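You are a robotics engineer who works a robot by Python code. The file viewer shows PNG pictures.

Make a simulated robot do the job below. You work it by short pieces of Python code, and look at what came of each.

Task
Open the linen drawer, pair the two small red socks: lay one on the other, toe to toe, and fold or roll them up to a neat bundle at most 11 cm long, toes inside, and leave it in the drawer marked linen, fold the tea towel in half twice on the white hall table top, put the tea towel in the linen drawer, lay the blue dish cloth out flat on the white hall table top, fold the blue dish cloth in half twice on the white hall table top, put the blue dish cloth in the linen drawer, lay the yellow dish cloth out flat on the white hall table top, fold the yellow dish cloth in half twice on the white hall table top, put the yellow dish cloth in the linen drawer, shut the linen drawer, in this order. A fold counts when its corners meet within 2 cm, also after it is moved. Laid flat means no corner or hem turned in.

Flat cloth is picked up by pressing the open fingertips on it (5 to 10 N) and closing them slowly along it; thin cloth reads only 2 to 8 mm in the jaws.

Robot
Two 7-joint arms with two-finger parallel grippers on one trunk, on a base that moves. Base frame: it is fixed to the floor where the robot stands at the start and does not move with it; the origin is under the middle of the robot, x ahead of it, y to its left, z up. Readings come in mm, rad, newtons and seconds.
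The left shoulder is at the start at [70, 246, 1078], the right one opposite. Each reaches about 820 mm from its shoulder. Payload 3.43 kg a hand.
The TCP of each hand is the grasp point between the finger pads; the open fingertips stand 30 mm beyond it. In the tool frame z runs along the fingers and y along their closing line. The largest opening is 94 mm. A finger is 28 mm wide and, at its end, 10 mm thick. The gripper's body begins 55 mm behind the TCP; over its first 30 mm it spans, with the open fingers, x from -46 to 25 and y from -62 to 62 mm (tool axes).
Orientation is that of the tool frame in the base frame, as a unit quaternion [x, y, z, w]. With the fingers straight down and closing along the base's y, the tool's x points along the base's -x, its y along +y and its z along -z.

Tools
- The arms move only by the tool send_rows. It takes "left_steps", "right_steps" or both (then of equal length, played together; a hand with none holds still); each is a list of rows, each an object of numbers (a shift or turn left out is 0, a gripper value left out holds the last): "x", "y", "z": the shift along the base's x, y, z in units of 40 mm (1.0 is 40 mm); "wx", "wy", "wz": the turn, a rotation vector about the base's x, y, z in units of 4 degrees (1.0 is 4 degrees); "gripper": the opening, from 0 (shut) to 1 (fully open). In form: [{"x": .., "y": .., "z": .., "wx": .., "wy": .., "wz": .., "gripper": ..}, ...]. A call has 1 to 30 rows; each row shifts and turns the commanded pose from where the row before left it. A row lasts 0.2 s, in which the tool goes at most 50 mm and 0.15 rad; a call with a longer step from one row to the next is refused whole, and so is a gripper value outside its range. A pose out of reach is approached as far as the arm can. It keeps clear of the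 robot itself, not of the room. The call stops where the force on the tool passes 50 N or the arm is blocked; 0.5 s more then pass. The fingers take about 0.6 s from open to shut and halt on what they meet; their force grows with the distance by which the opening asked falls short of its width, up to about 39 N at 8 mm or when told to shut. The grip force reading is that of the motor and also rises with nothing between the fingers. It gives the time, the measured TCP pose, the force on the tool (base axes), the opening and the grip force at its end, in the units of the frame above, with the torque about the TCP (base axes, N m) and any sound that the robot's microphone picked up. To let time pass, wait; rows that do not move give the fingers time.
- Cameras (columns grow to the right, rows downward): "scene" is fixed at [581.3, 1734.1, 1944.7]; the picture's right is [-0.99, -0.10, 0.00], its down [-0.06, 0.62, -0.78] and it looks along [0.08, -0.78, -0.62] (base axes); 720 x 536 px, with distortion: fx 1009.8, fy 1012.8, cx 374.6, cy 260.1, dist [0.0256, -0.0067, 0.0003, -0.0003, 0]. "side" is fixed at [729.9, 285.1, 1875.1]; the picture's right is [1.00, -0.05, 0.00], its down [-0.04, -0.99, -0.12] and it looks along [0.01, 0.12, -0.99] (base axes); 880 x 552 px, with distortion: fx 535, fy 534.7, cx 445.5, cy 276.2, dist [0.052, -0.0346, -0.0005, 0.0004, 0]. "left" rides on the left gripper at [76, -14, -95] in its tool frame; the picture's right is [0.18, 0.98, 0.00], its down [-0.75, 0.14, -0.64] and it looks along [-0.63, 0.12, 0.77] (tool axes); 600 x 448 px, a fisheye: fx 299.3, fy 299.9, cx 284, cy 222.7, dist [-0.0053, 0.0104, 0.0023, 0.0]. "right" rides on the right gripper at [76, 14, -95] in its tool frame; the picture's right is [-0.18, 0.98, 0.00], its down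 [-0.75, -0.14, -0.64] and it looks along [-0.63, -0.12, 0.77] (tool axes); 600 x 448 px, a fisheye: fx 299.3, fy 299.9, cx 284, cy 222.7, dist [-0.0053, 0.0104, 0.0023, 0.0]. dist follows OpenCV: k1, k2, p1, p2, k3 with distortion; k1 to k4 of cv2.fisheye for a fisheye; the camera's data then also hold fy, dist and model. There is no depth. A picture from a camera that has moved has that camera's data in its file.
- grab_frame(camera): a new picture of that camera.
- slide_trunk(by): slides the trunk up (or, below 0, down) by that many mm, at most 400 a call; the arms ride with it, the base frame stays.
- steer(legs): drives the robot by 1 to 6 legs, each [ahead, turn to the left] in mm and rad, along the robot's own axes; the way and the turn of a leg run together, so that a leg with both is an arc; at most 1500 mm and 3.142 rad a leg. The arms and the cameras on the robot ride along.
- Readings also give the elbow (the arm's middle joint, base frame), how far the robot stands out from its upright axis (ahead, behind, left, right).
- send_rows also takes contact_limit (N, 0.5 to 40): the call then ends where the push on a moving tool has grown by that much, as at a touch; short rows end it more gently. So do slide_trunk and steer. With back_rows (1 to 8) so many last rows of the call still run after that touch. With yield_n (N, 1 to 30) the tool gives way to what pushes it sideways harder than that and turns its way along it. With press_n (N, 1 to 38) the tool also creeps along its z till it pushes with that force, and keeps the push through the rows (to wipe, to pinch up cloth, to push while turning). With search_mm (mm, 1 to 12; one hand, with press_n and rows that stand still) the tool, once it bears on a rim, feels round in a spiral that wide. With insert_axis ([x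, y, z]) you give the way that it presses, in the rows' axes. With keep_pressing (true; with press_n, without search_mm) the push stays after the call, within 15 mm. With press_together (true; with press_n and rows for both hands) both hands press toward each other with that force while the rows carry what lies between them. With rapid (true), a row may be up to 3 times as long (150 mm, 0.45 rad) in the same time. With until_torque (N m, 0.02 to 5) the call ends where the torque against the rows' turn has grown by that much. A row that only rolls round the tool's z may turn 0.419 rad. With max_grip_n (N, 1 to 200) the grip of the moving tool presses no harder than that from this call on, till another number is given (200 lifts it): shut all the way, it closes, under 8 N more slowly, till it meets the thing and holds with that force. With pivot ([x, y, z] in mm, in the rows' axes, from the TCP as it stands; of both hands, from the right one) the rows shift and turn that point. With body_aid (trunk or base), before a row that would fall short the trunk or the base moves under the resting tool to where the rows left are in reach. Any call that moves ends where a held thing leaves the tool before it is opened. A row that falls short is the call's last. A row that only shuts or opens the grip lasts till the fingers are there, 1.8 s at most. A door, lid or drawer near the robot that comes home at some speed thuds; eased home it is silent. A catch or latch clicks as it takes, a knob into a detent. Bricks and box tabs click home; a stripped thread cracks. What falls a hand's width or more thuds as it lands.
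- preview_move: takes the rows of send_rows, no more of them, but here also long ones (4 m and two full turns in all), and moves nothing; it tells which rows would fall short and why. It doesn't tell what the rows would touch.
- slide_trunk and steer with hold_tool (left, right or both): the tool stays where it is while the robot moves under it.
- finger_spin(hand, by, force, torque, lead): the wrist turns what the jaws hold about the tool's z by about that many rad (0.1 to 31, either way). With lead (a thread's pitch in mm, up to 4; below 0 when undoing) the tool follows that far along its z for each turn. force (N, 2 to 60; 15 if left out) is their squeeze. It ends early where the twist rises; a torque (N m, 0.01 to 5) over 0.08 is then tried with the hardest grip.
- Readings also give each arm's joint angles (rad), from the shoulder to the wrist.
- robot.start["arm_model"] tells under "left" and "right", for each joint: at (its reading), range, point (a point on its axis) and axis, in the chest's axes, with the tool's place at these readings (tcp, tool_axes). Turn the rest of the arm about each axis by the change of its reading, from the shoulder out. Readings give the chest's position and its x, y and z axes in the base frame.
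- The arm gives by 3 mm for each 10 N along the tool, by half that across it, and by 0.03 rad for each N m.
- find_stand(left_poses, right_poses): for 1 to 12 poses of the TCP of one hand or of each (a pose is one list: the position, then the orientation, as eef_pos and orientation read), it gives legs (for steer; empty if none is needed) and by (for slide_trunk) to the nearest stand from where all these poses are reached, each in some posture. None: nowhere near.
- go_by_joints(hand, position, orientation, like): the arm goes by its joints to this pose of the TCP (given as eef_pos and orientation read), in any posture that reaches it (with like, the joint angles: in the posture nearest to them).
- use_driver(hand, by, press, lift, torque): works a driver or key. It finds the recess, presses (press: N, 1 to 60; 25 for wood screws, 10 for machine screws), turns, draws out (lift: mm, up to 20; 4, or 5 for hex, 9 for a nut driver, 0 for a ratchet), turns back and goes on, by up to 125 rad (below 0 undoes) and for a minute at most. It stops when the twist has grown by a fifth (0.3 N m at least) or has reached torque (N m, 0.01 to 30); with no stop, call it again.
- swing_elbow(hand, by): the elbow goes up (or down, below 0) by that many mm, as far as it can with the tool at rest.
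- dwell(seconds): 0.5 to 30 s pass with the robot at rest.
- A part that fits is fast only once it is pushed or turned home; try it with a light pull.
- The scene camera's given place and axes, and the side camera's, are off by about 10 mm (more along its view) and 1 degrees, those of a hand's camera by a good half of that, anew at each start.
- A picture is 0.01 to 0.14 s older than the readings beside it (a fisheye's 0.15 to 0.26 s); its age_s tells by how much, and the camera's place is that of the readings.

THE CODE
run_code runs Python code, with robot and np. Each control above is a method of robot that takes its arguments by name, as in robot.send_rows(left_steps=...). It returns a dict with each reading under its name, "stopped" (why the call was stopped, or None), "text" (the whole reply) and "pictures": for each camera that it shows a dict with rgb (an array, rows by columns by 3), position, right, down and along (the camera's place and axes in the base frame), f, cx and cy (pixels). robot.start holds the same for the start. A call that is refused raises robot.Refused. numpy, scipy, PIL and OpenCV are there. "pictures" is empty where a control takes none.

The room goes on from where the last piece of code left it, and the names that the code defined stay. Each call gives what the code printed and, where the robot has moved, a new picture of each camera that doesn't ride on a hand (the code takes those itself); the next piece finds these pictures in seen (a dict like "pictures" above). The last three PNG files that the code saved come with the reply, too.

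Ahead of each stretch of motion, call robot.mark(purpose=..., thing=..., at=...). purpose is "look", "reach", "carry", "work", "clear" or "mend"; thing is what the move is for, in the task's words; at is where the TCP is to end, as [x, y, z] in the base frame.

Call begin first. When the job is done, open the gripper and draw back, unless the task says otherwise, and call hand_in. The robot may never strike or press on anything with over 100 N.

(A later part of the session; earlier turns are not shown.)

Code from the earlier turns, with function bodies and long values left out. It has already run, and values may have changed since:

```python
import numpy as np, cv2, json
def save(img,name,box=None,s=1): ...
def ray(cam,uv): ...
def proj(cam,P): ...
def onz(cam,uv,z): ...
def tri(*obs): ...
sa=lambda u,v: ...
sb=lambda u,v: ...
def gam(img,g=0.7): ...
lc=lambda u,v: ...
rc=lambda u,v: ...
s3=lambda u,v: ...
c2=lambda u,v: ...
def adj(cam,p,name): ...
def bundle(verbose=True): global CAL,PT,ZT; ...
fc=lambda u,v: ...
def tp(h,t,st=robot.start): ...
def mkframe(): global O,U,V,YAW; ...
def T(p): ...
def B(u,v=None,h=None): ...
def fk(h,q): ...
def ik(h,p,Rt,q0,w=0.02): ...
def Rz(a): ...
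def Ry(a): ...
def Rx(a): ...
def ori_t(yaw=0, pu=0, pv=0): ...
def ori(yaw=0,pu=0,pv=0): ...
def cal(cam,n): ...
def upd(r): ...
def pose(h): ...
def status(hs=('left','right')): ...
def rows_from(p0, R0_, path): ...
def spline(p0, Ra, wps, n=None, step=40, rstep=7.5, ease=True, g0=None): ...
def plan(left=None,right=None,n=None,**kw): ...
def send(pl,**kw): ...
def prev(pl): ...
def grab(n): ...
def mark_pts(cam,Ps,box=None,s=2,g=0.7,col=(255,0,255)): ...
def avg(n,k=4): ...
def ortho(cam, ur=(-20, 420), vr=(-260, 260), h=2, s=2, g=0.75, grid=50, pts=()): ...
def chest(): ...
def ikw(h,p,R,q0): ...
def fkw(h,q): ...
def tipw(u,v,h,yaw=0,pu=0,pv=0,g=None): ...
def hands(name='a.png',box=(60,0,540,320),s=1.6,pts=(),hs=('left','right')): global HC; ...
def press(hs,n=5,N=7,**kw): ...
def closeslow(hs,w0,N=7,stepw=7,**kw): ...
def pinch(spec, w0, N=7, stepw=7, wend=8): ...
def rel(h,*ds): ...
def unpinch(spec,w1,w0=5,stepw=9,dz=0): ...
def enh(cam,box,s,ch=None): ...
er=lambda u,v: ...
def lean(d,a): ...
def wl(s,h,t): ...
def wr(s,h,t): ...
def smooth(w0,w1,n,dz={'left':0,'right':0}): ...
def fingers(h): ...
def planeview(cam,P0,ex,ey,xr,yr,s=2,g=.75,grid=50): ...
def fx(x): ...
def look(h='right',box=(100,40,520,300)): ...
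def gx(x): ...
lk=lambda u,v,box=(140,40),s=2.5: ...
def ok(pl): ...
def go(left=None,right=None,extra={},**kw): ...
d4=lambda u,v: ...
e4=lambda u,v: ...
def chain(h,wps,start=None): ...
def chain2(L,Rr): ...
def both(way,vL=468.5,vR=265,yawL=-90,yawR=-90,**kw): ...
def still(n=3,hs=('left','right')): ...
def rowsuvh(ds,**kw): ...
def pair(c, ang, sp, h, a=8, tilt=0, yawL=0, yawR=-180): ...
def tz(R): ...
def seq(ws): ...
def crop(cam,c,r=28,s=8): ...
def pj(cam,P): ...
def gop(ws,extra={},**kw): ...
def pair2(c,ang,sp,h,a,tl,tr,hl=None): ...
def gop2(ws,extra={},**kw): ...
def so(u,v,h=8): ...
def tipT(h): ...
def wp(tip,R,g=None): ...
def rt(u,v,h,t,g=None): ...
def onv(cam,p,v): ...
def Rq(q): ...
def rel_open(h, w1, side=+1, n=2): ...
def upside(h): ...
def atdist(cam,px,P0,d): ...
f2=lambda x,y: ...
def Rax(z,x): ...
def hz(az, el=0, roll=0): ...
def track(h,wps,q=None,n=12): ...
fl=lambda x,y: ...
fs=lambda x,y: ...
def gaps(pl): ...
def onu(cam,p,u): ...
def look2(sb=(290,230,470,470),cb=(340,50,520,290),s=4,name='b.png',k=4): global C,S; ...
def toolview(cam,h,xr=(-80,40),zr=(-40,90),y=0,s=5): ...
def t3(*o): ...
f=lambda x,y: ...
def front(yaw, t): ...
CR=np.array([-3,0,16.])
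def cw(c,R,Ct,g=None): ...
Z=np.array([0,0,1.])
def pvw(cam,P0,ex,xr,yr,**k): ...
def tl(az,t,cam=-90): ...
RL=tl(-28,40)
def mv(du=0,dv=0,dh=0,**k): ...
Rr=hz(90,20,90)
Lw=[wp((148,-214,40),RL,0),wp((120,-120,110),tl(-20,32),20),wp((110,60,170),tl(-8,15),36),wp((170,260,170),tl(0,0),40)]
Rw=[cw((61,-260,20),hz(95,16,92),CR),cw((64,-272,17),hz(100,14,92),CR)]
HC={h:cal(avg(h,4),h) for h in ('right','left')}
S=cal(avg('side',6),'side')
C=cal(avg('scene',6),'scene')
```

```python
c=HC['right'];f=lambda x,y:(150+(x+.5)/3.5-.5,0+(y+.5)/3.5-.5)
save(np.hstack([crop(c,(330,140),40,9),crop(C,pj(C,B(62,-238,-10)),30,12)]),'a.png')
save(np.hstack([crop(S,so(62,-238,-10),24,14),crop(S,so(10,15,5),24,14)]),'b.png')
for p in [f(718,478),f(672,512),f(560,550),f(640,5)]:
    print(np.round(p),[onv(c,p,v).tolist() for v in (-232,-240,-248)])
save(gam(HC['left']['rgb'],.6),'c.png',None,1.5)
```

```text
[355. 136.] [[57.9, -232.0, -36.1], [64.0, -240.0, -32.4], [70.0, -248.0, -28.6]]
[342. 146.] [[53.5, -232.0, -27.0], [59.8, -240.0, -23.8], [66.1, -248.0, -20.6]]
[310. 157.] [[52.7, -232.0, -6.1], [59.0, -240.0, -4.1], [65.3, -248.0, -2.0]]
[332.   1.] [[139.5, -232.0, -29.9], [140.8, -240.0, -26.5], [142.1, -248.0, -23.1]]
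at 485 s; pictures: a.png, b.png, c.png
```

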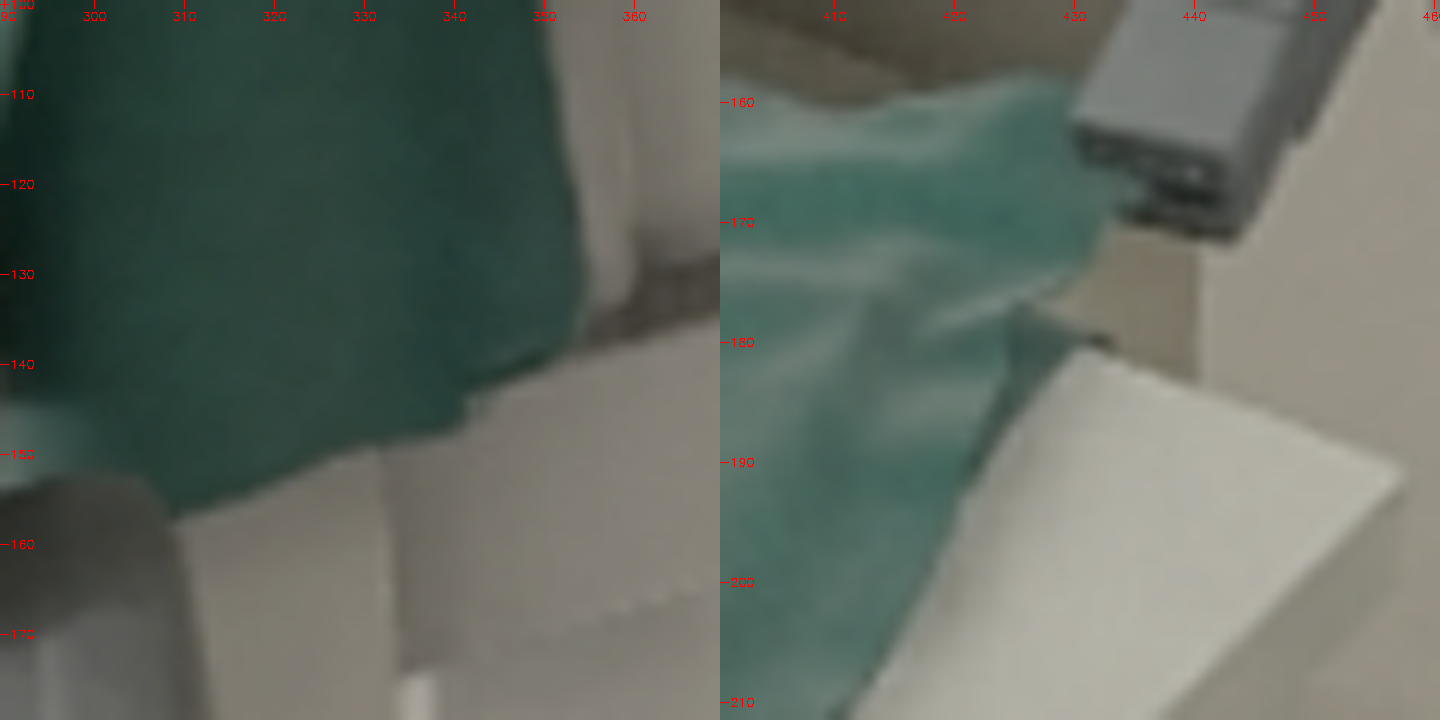

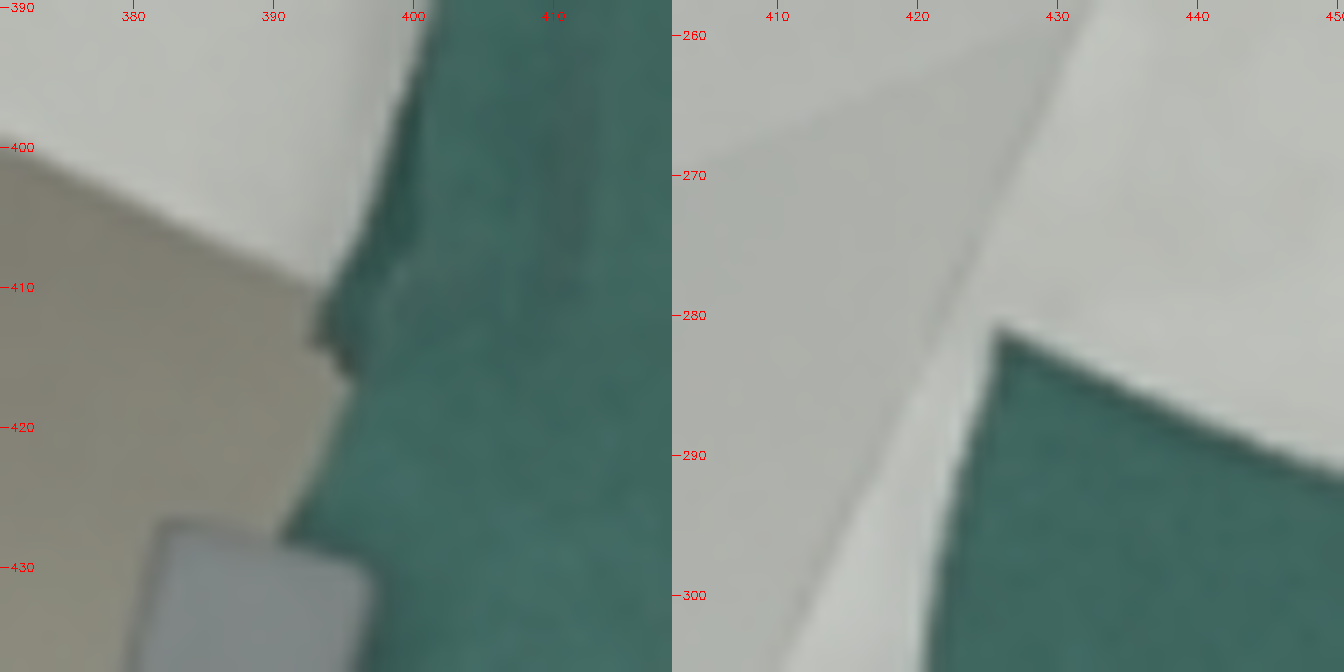

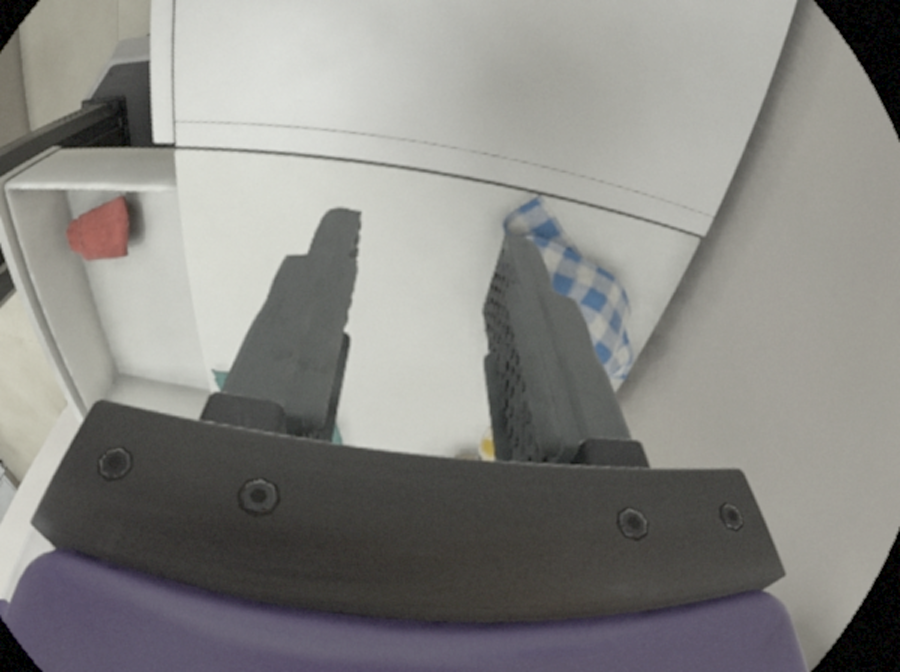

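```python
RL=ori(-90+10,0,0)
Lw=[wp((110,110,110),ori(-85,0,0),54),wp((64,2,40),RL,60),wp((62,-1,11),RL,60)]
robot.mark(purpose='mend',thing='tea towel',at=[float(x) for x in Lw[-1][0]])
go(left=Lw)
press(['left'],n=4,N=5);status(['left'])
rows=[mv(0,3),mv(0,5),mv(0,5),mv(0,2)]
send({'left_steps':rows,'right_steps':[mv(0,3),mv(0,5.5),mv(0,5.5),mv(0,3)]});status()
HC={h:cal(avg(h,4),h) for h in ('right','left')};S=cal(avg('side',6),'side');C=cal(avg('scene',6),'scene')
save(planeview(HC['right'],B(0,-250,0),U,Z,(10,180),(-35,50),s=7,grid=10),'a.png')
save(ortho(S,(-40,220),(-300,80),h=6,s=2.3),'b.png')
save(gam(HC['left']['rgb'],.55),'c.png',(100,0,500,260),3)
```

```text
left tcp [61.9 -1.3 35.6] tip [61.8 -1.1  5.6] z [-0.    0.01 -1.  ] x [-0.17  0.98  0.01] F [ 1.1 -0.6  5.8] w 60.1 g 0.0 q [ 1.48  0.14  1.38  1.43 -1.15 -1.63  0.36]
t 489.2 stopped None chest [-414.   28.  331.]
left tcp [61.6 12.7 35.6] tip [61.5 12.8  5.6] z [-0.  0. -1.] x [-0.17  0.98  0.  ] F [-0.2 -2.   5.7] w 60.1 g 0.1 q [ 1.48  0.19  1.38  1.48 -1.16 -1.62  0.35]
right tcp [  69.1 -270.2   20.8] tip [  64.1 -241.5   13.5] z [-0.17  0.96 -0.24] x [ 0.99  0.16 -0.03] F [ 2.2 -3.8  0.9] w 1.8 g 39.3 q [ 0.72  1.03  2.05  1.11  2.02  1.9  -1.01]
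t 490.3 stopped None chest [-414.   28.  331.]
at 490 s; pictures: scene, side, a.png, b.png, c.png
```

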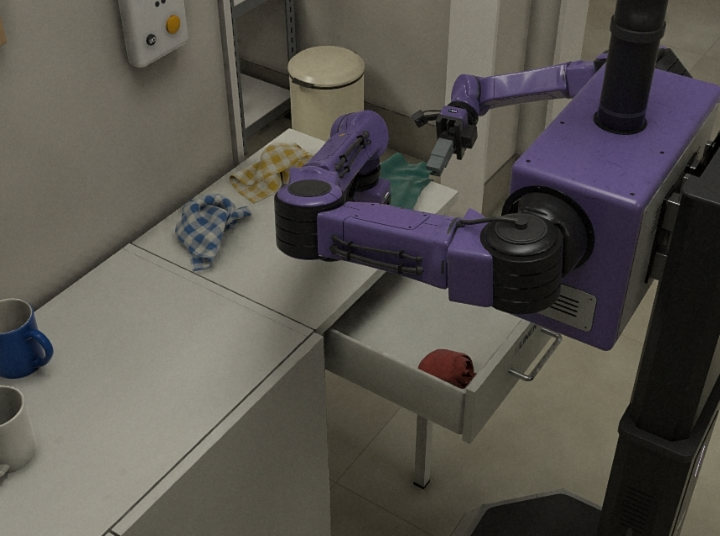

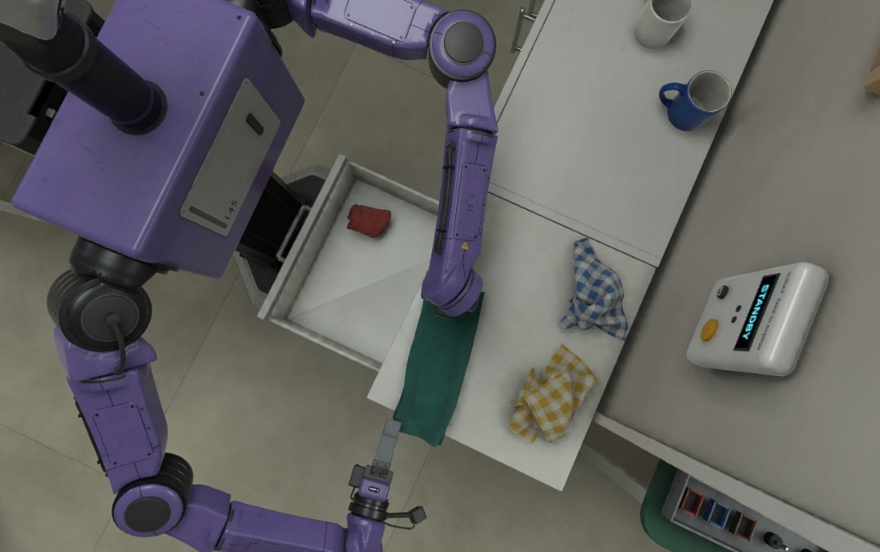

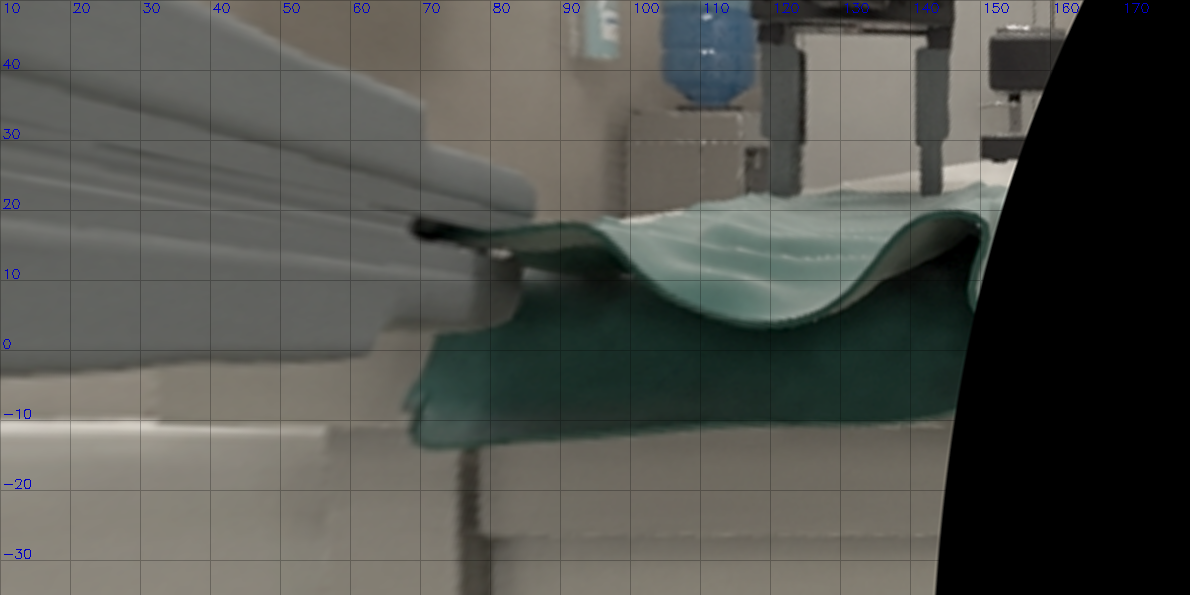

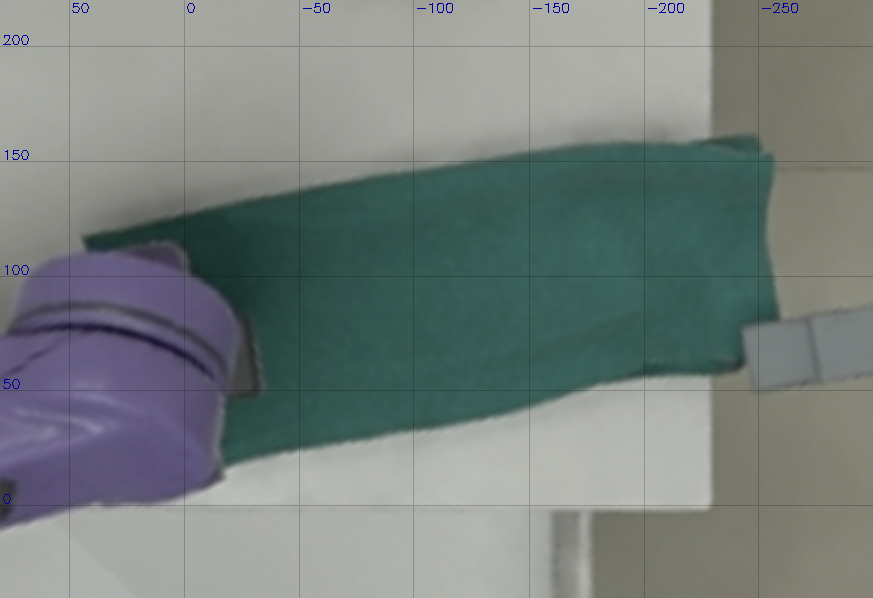

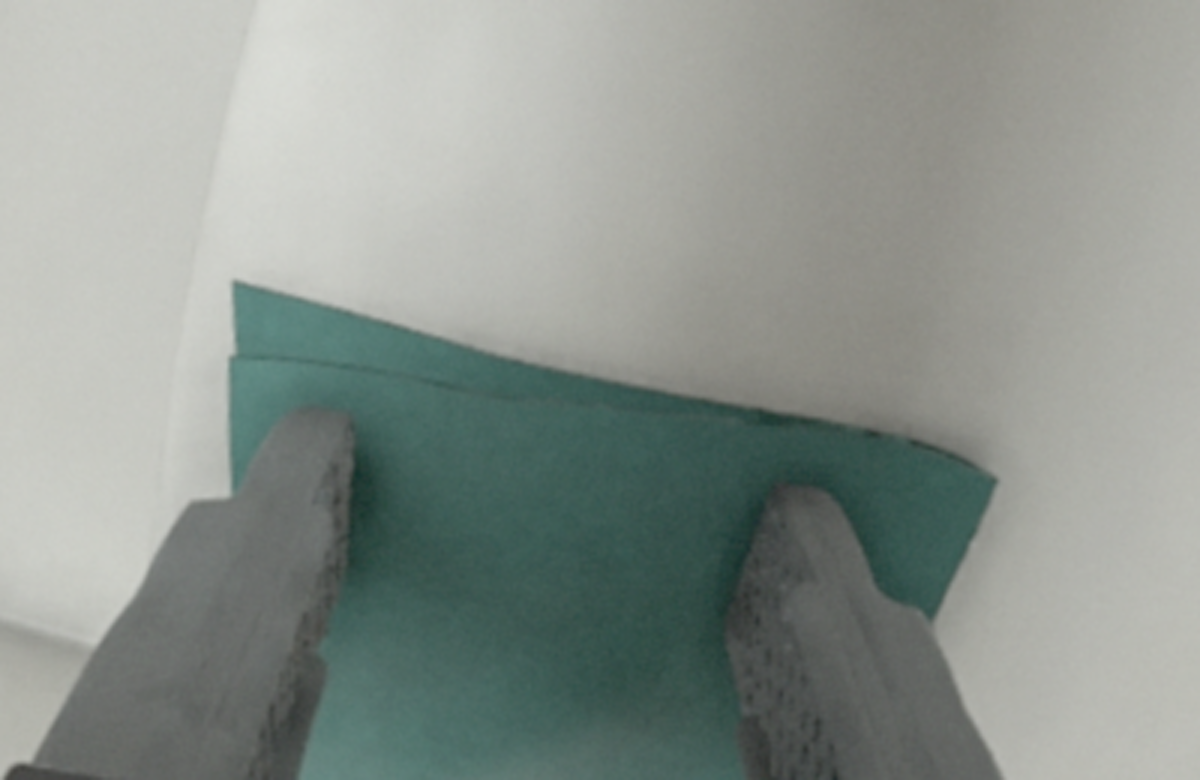

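```python
c=HC['left'];f=lambda x,y:(100+(x+.5)/3-.5,(y+.5)/3-.5)
print('A',T(onz(c,f(234,281),ZT+4)).round(1),'B',T(onz(c,f(231,357),ZT+7)).round(1),'fold',T(onz(c,f(997,480),ZT+6)).round(1))
c=HC['right']
save(np.hstack([crop(c,(315,150),40,9),crop(S,so(62,-245,0),24,15)]),'a.png')
p,R=pose('right');print('TL',T(p+R@CR))
```

```text
A [ 8.8 33.9  4. ] B [11.4 24.2  7. ] fold [122.1  45.6   6. ]
TL [  63.48 -255.36   16.99]
at 490 s; pictures: a.png
```

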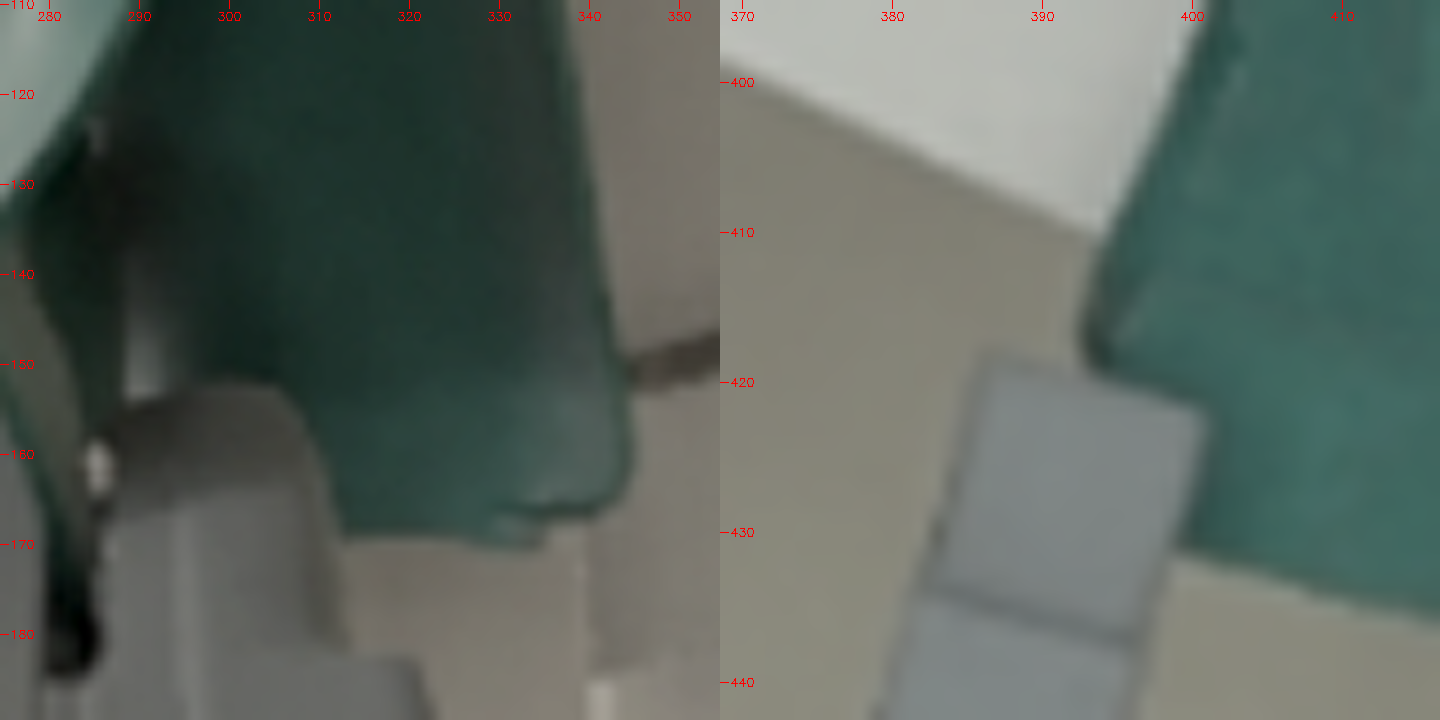

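```python
robot.mark(purpose='clear',thing='tea towel',at=[float(x) for x in wp((92,-272,-2),hz(98,15,90))[0]])
Ro=rel_open('right',16,upside('right'))
send({'right_steps':rows_from(*pose('right'),Ro+[Ro[-1]])})
Rw=[wp((67,-258,19),hz(100,14,92),16),wp((72,-276,14),hz(99,14,91),26),wp((92,-274,-2),hz(98,15,90),40)]
go(right=Rw,step=14);status(['right'])
HC={h:cal(avg(h,6),h) for h in ('right','left')};S=cal(avg('side',6),'side');C=cal(avg('scene',6),'scene')
save(planeview(HC['right'],B(0,-250,0),U,Z,(20,190),(-35,45),s=7,grid=10),'a.png')
save(ortho(S,(20,200),(-300,-120),h=2,s=4,grid=20),'b.png')
```

```text
right tcp [  95.7 -302.4    6.2] tip [  91.6 -273.7   -1.5] z [-0.14  0.96 -0.26] x [ 0.99  0.14 -0.  ] F [ 1.4 -3.   1.3] w 39.6 g 0.0 q [ 0.83  0.9   1.98  0.8   1.9   2.08 -1.2 ]
t 492.9 stopped None chest [-414.   28.  331.]
at 493 s; pictures: scene, side, a.png, b.png
```

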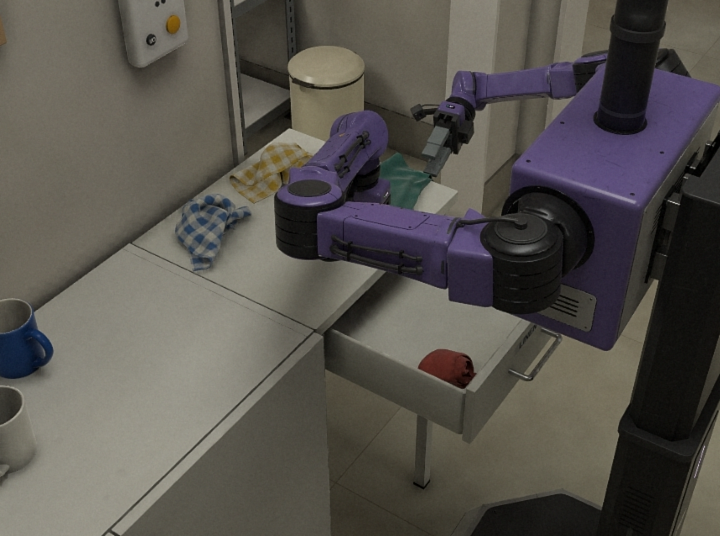

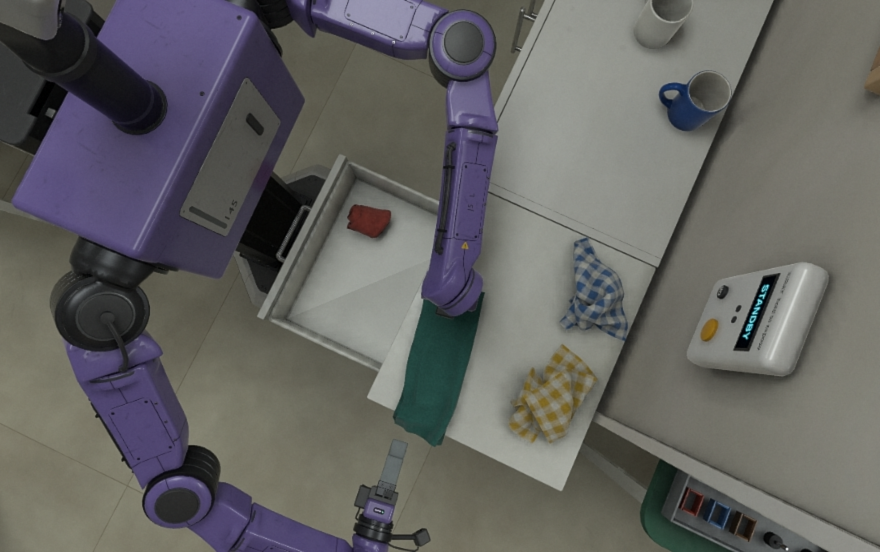

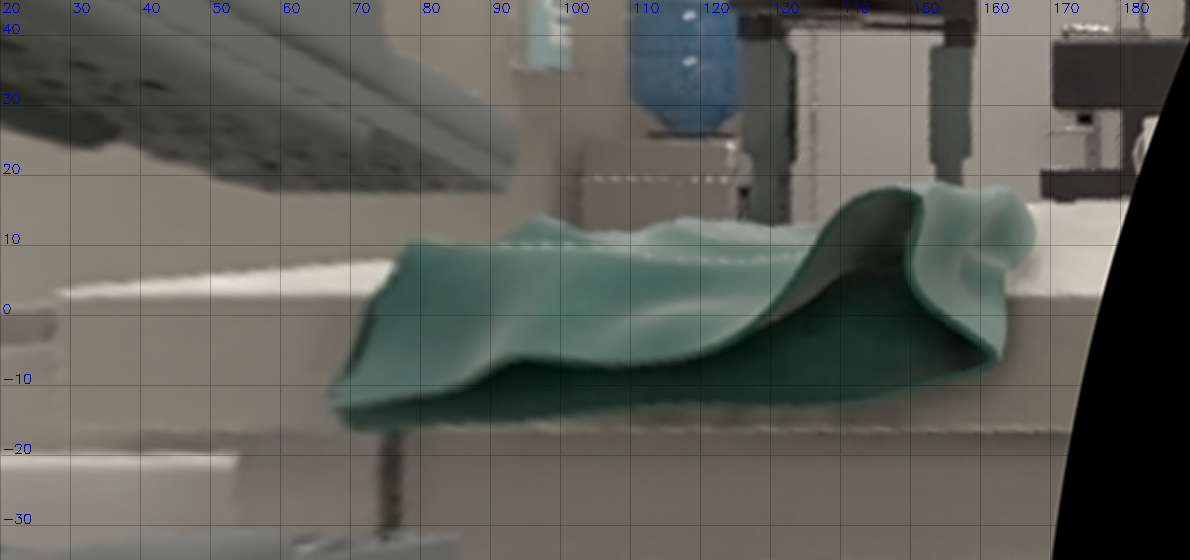

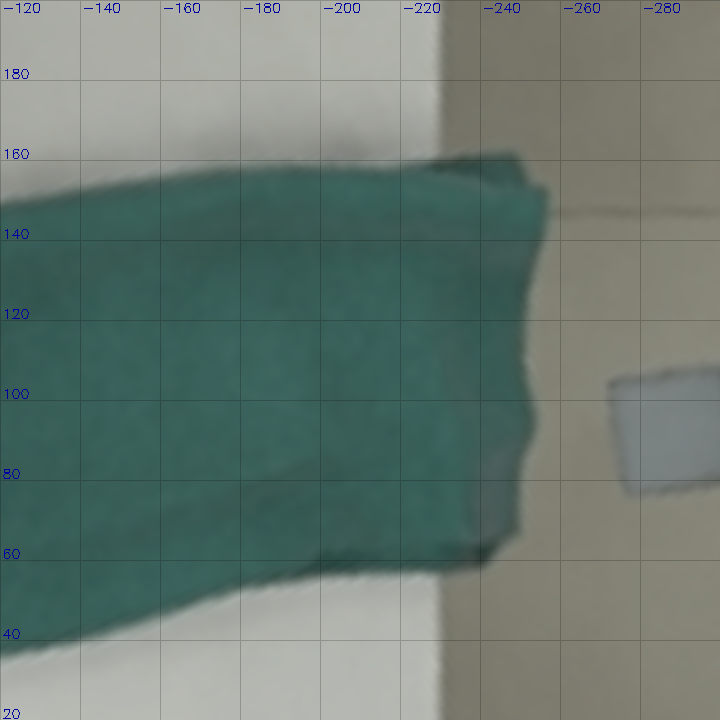

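```python
Rg=hz(95,15,90)
Rw=[wp((90,-250,-2),hz(96,15,90),40),wp((89,-231,-2),Rg,40),wp((89,-234,-1),Rg,28),wp((89,-236,1),Rg,18),wp((89,-233.5,3),Rg,9)]
robot.mark(purpose='reach',thing='tea towel',at=[float(x) for x in Rw[-1][0]])
go(right=Rw,n=10);status(['right'])
HC={h:cal(avg(h,6),h) for h in ('right',)};S=cal(avg('side',6),'side')
save(gam(HC['right']['rgb'],.55),'a.png',(190,20,400,240),4.5)
save(ortho(S,(20,200),(-300,-120),h=4,s=4,grid=20),'b.png')
```

```text
right tcp [  91.9 -262.8   10.8] tip [  89.4 -233.9    2.9] z [-0.08  0.96 -0.26] x [1.   0.09 0.  ] F [ 2.  -3.1  1. ] w 8.6 g 0.5 q [ 0.72  0.98  2.06  1.07  2.06  1.78 -0.97]
t 495.4 stopped None chest [-414.   28.  331.]
at 495 s; pictures: scene, side, a.png, b.png
```

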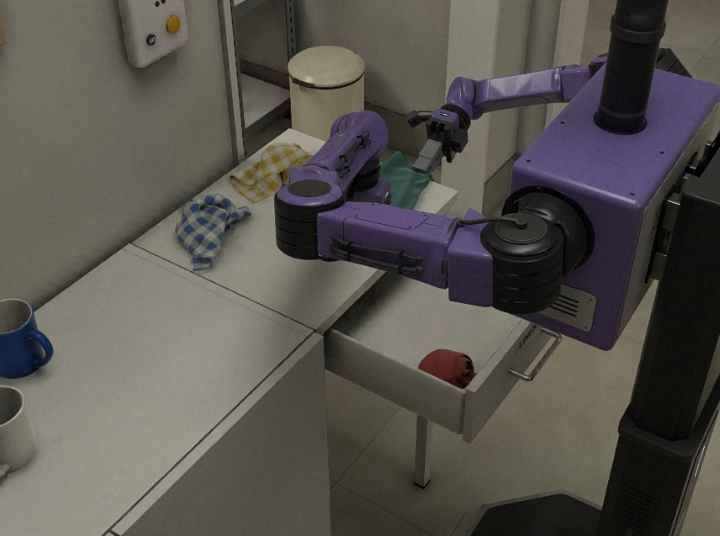

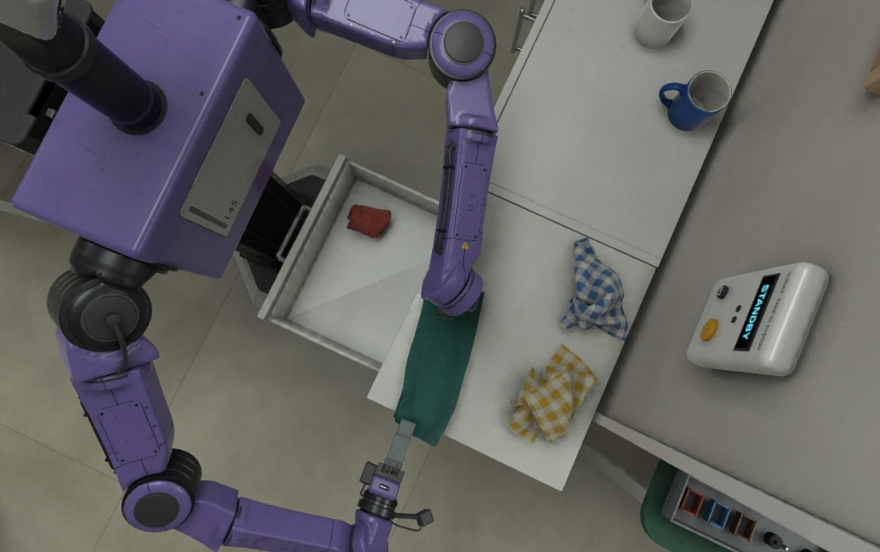

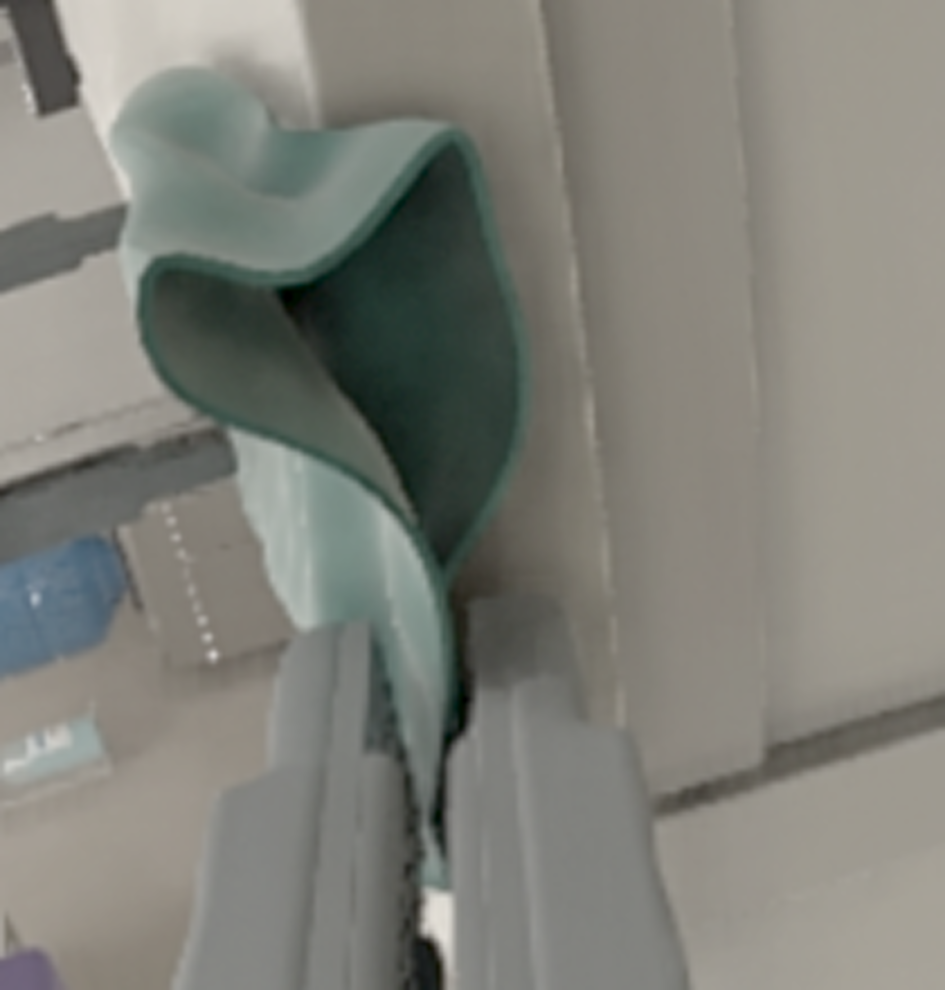

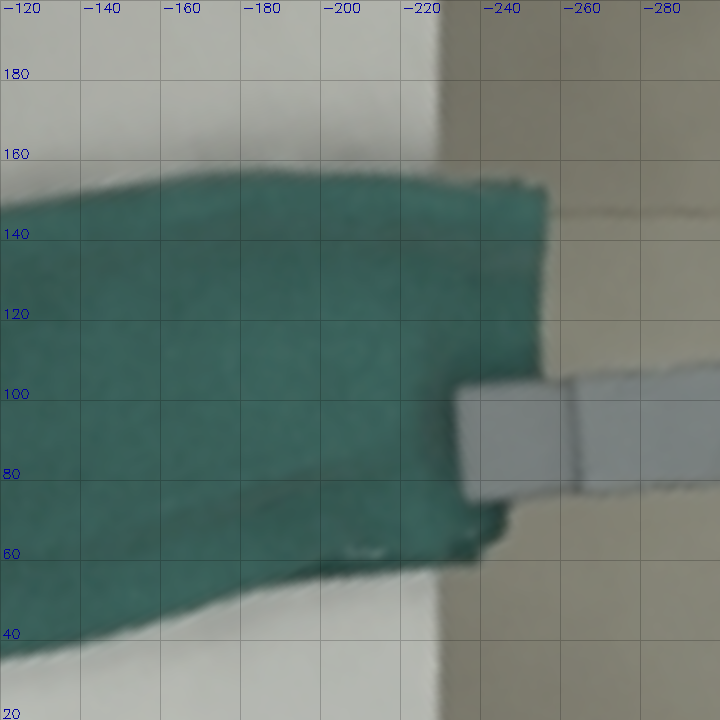

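```python
send({'right_steps':[{'gripper':0},{},{},{}]});status(['right'])
Lw=[wp((62,14,40),ori(-80,0,0),60),wp((95,130,130),ori(-85,0,0),50),wp((190,290,170),ori(-90,0,0),40)]
robot.mark(purpose='clear',thing='tea towel',at=[float(x) for x in Lw[-1][0]])
go(left=Lw)
HC={h:cal(avg(h,6),h) for h in ('right',)};S=cal(avg('side',8),'side');C=cal(avg('scene',8),'scene')
save(np.hstack([crop(C,pj(C,B(66,-240,0)),24,15),crop(S,so(66,-240,0),24,15)]),'a.png')
save(ortho(S,(-20,200),(-300,80),h=6,s=3,grid=20),'b.png')
```

```text
right tcp [  91.9 -263.2   11.2] tip [  89.4 -234.4    3.3] z [-0.08  0.96 -0.26] x [1.   0.09 0.  ] F [ 1.6 -4.   0.9] w 2.9 g 39.4 q [ 0.72  0.98  2.06  1.07  2.06  1.79 -0.97]
t 497.0 stopped None chest [-414.   28.  331.]
at 500 s; pictures: scene, side, a.png, b.png
```

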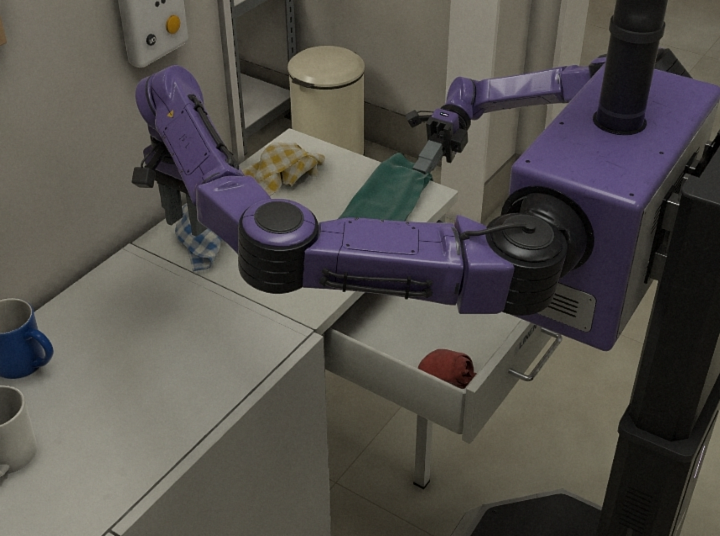

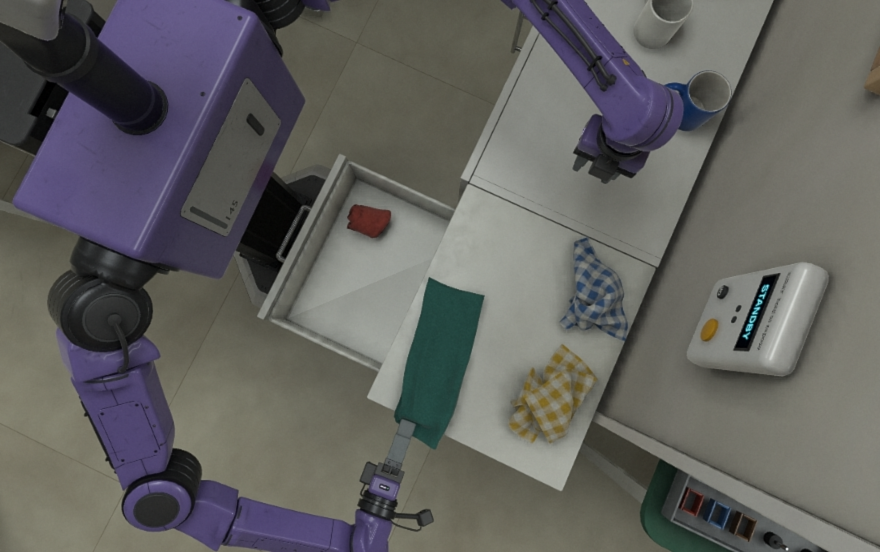

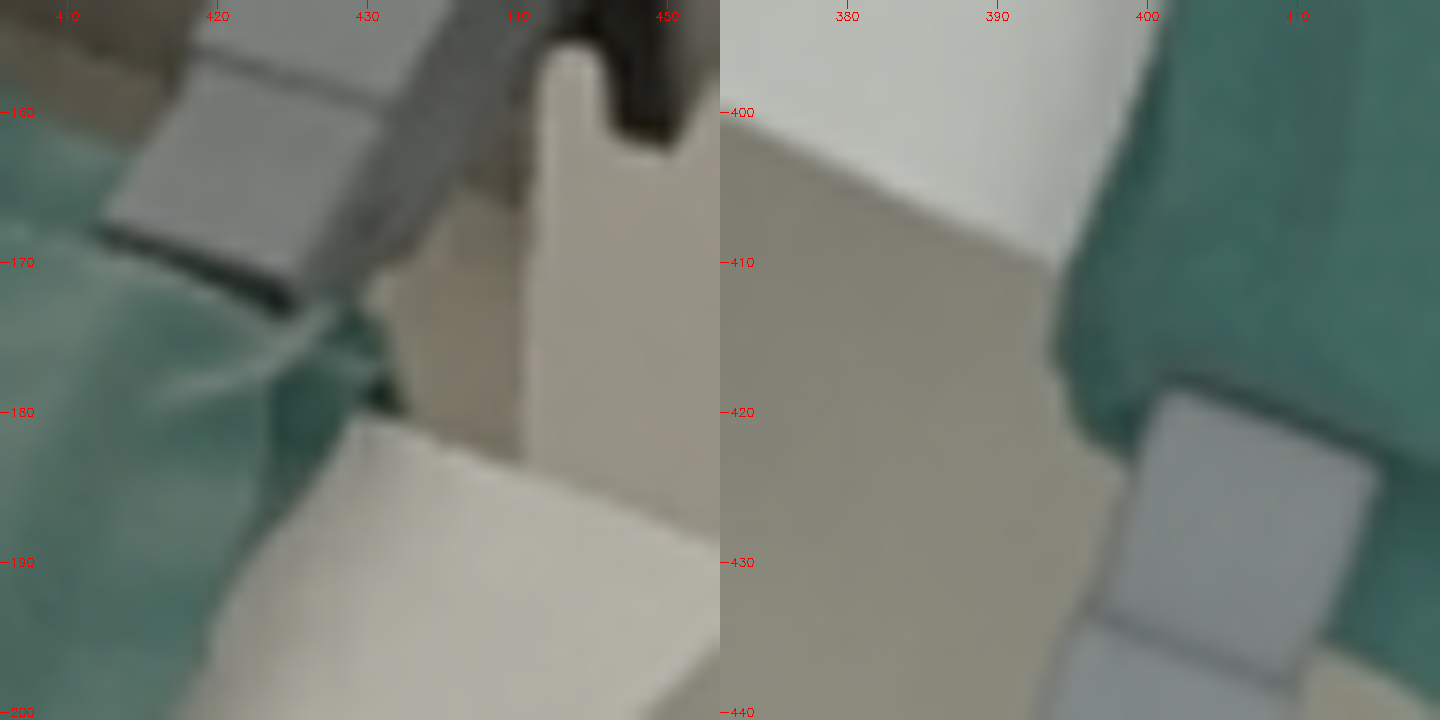

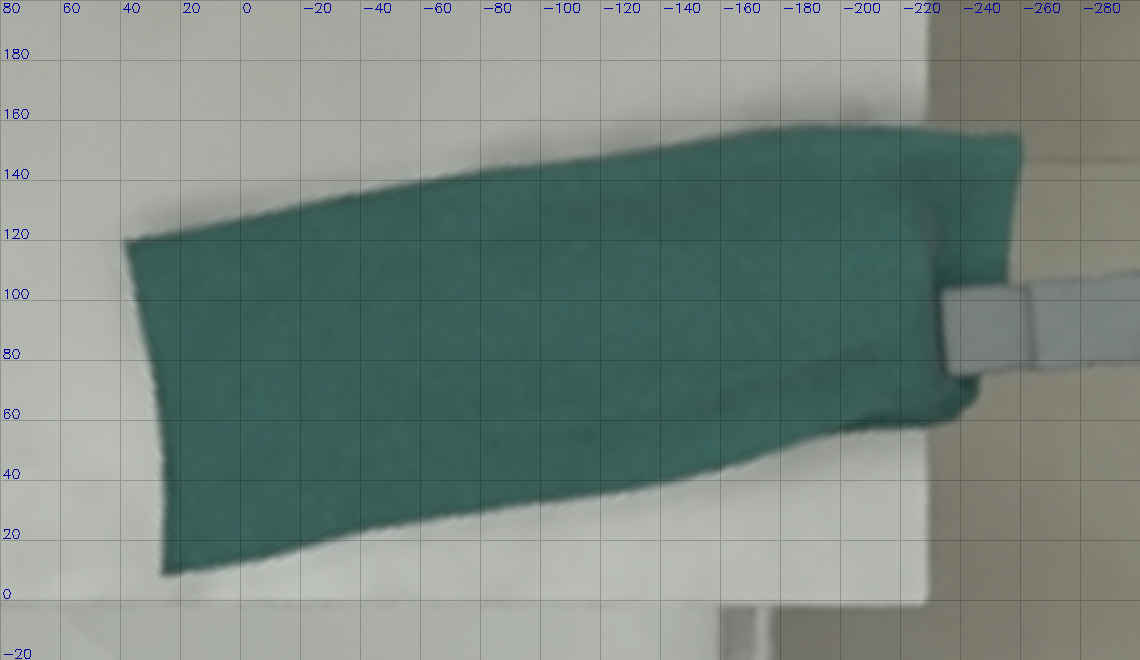

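```python
az=101;d2=np.array([np.cos(np.radians(az)),np.sin(np.radians(az))]);M=np.array([63,-114.])
def arc(th,r,t,M=M,az=az,h0=6,g=None):
    d=np.array([np.cos(np.radians(az)),np.sin(np.radians(az))]);p=M-d*r*np.cos(np.radians(th))
    return wp((p[0],p[1],h0+r*np.sin(np.radians(th))),hz(az,90-t,90),g)
Rw=[wp((88,-234,18),hz(97,21,90)),arc(25,124,56),arc(50,123,33),arc(75,121,12),arc(98,119,-6)]
Rw2=[arc(120,119,-22),arc(142,120,-37),arc(162,123,-47),arc(175,127,-50)]
print(chain('right',Rw+Rw2));track('right',Rw+Rw2)
robot.mark(purpose='work',thing='tea towel',at=[float(x) for x in Rw2[-1][0]])
go(right=Rw,step=22);status(['right'])
HC={h:cal(avg(h,4),h) for h in ('right','left')};S=cal(avg('side',8),'side');C=cal(avg('scene',8),'scene')
p,R=pose('right')
save(np.hstack([crop(C,pj(C,p+30*R[:,2]),45,8),crop(S,pj(S,p+30*R[:,2]),45,8)]),'a.png')
save(gam(HC['right']['rgb'],.6),'b.png',None,1.6)
```

```text
every row is in reach
[ 0.99  1.08  1.72  1.18  2.2   1.67 -0.92] (np.float64(6.208938852373652e-06),)
[ 1.25  1.17  1.58  1.42  2.04  1.57 -0.67] (np.float64(3.5116847267346427e-06),)
[ 1.62  1.19  1.39  1.74  1.7   1.47 -0.16] (np.float64(1.3443136456991525e-06),)
[1.87 0.98 1.24 1.9  1.41 1.56 0.23] (np.float64(2.292015480226457e-06),)
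[1.99 0.66 1.14 1.89 1.27 1.68 0.47] (np.float64(2.307978083270043e-06),)
[2.03 0.29 1.04 1.77 1.24 1.8  0.6 ] (np.float64(4.178214966756409e-06),)
[ 1.93 -0.02  0.99  1.56  1.11  2.02  0.58] (np.float64(1.361205818299592e-05),)
[ 1.74 -0.2   0.97  1.34  0.86  2.26  0.46] (np.float64(2.751021721763178e-05),)
[ 1.61 -0.26  0.98  1.21  0.7   2.36  0.38] (np.float64(3.4281223680100307e-05),)
right tcp [ 59.4 -94.6 153.7] tip [ 60.1 -97.8 123.8] z [ 0.02 -0.11 -0.99] x [0.98 0.19 0.  ] F [-0.9 -0.4  0.5] w 2.9 g 38.7 q [1.53 0.72 1.66 1.89 0.76 2.14 0.27]
t 503.3 stopped None chest [-413.   28.  330.]
at 503 s; pictures: scene, side, a.png, b.png
```

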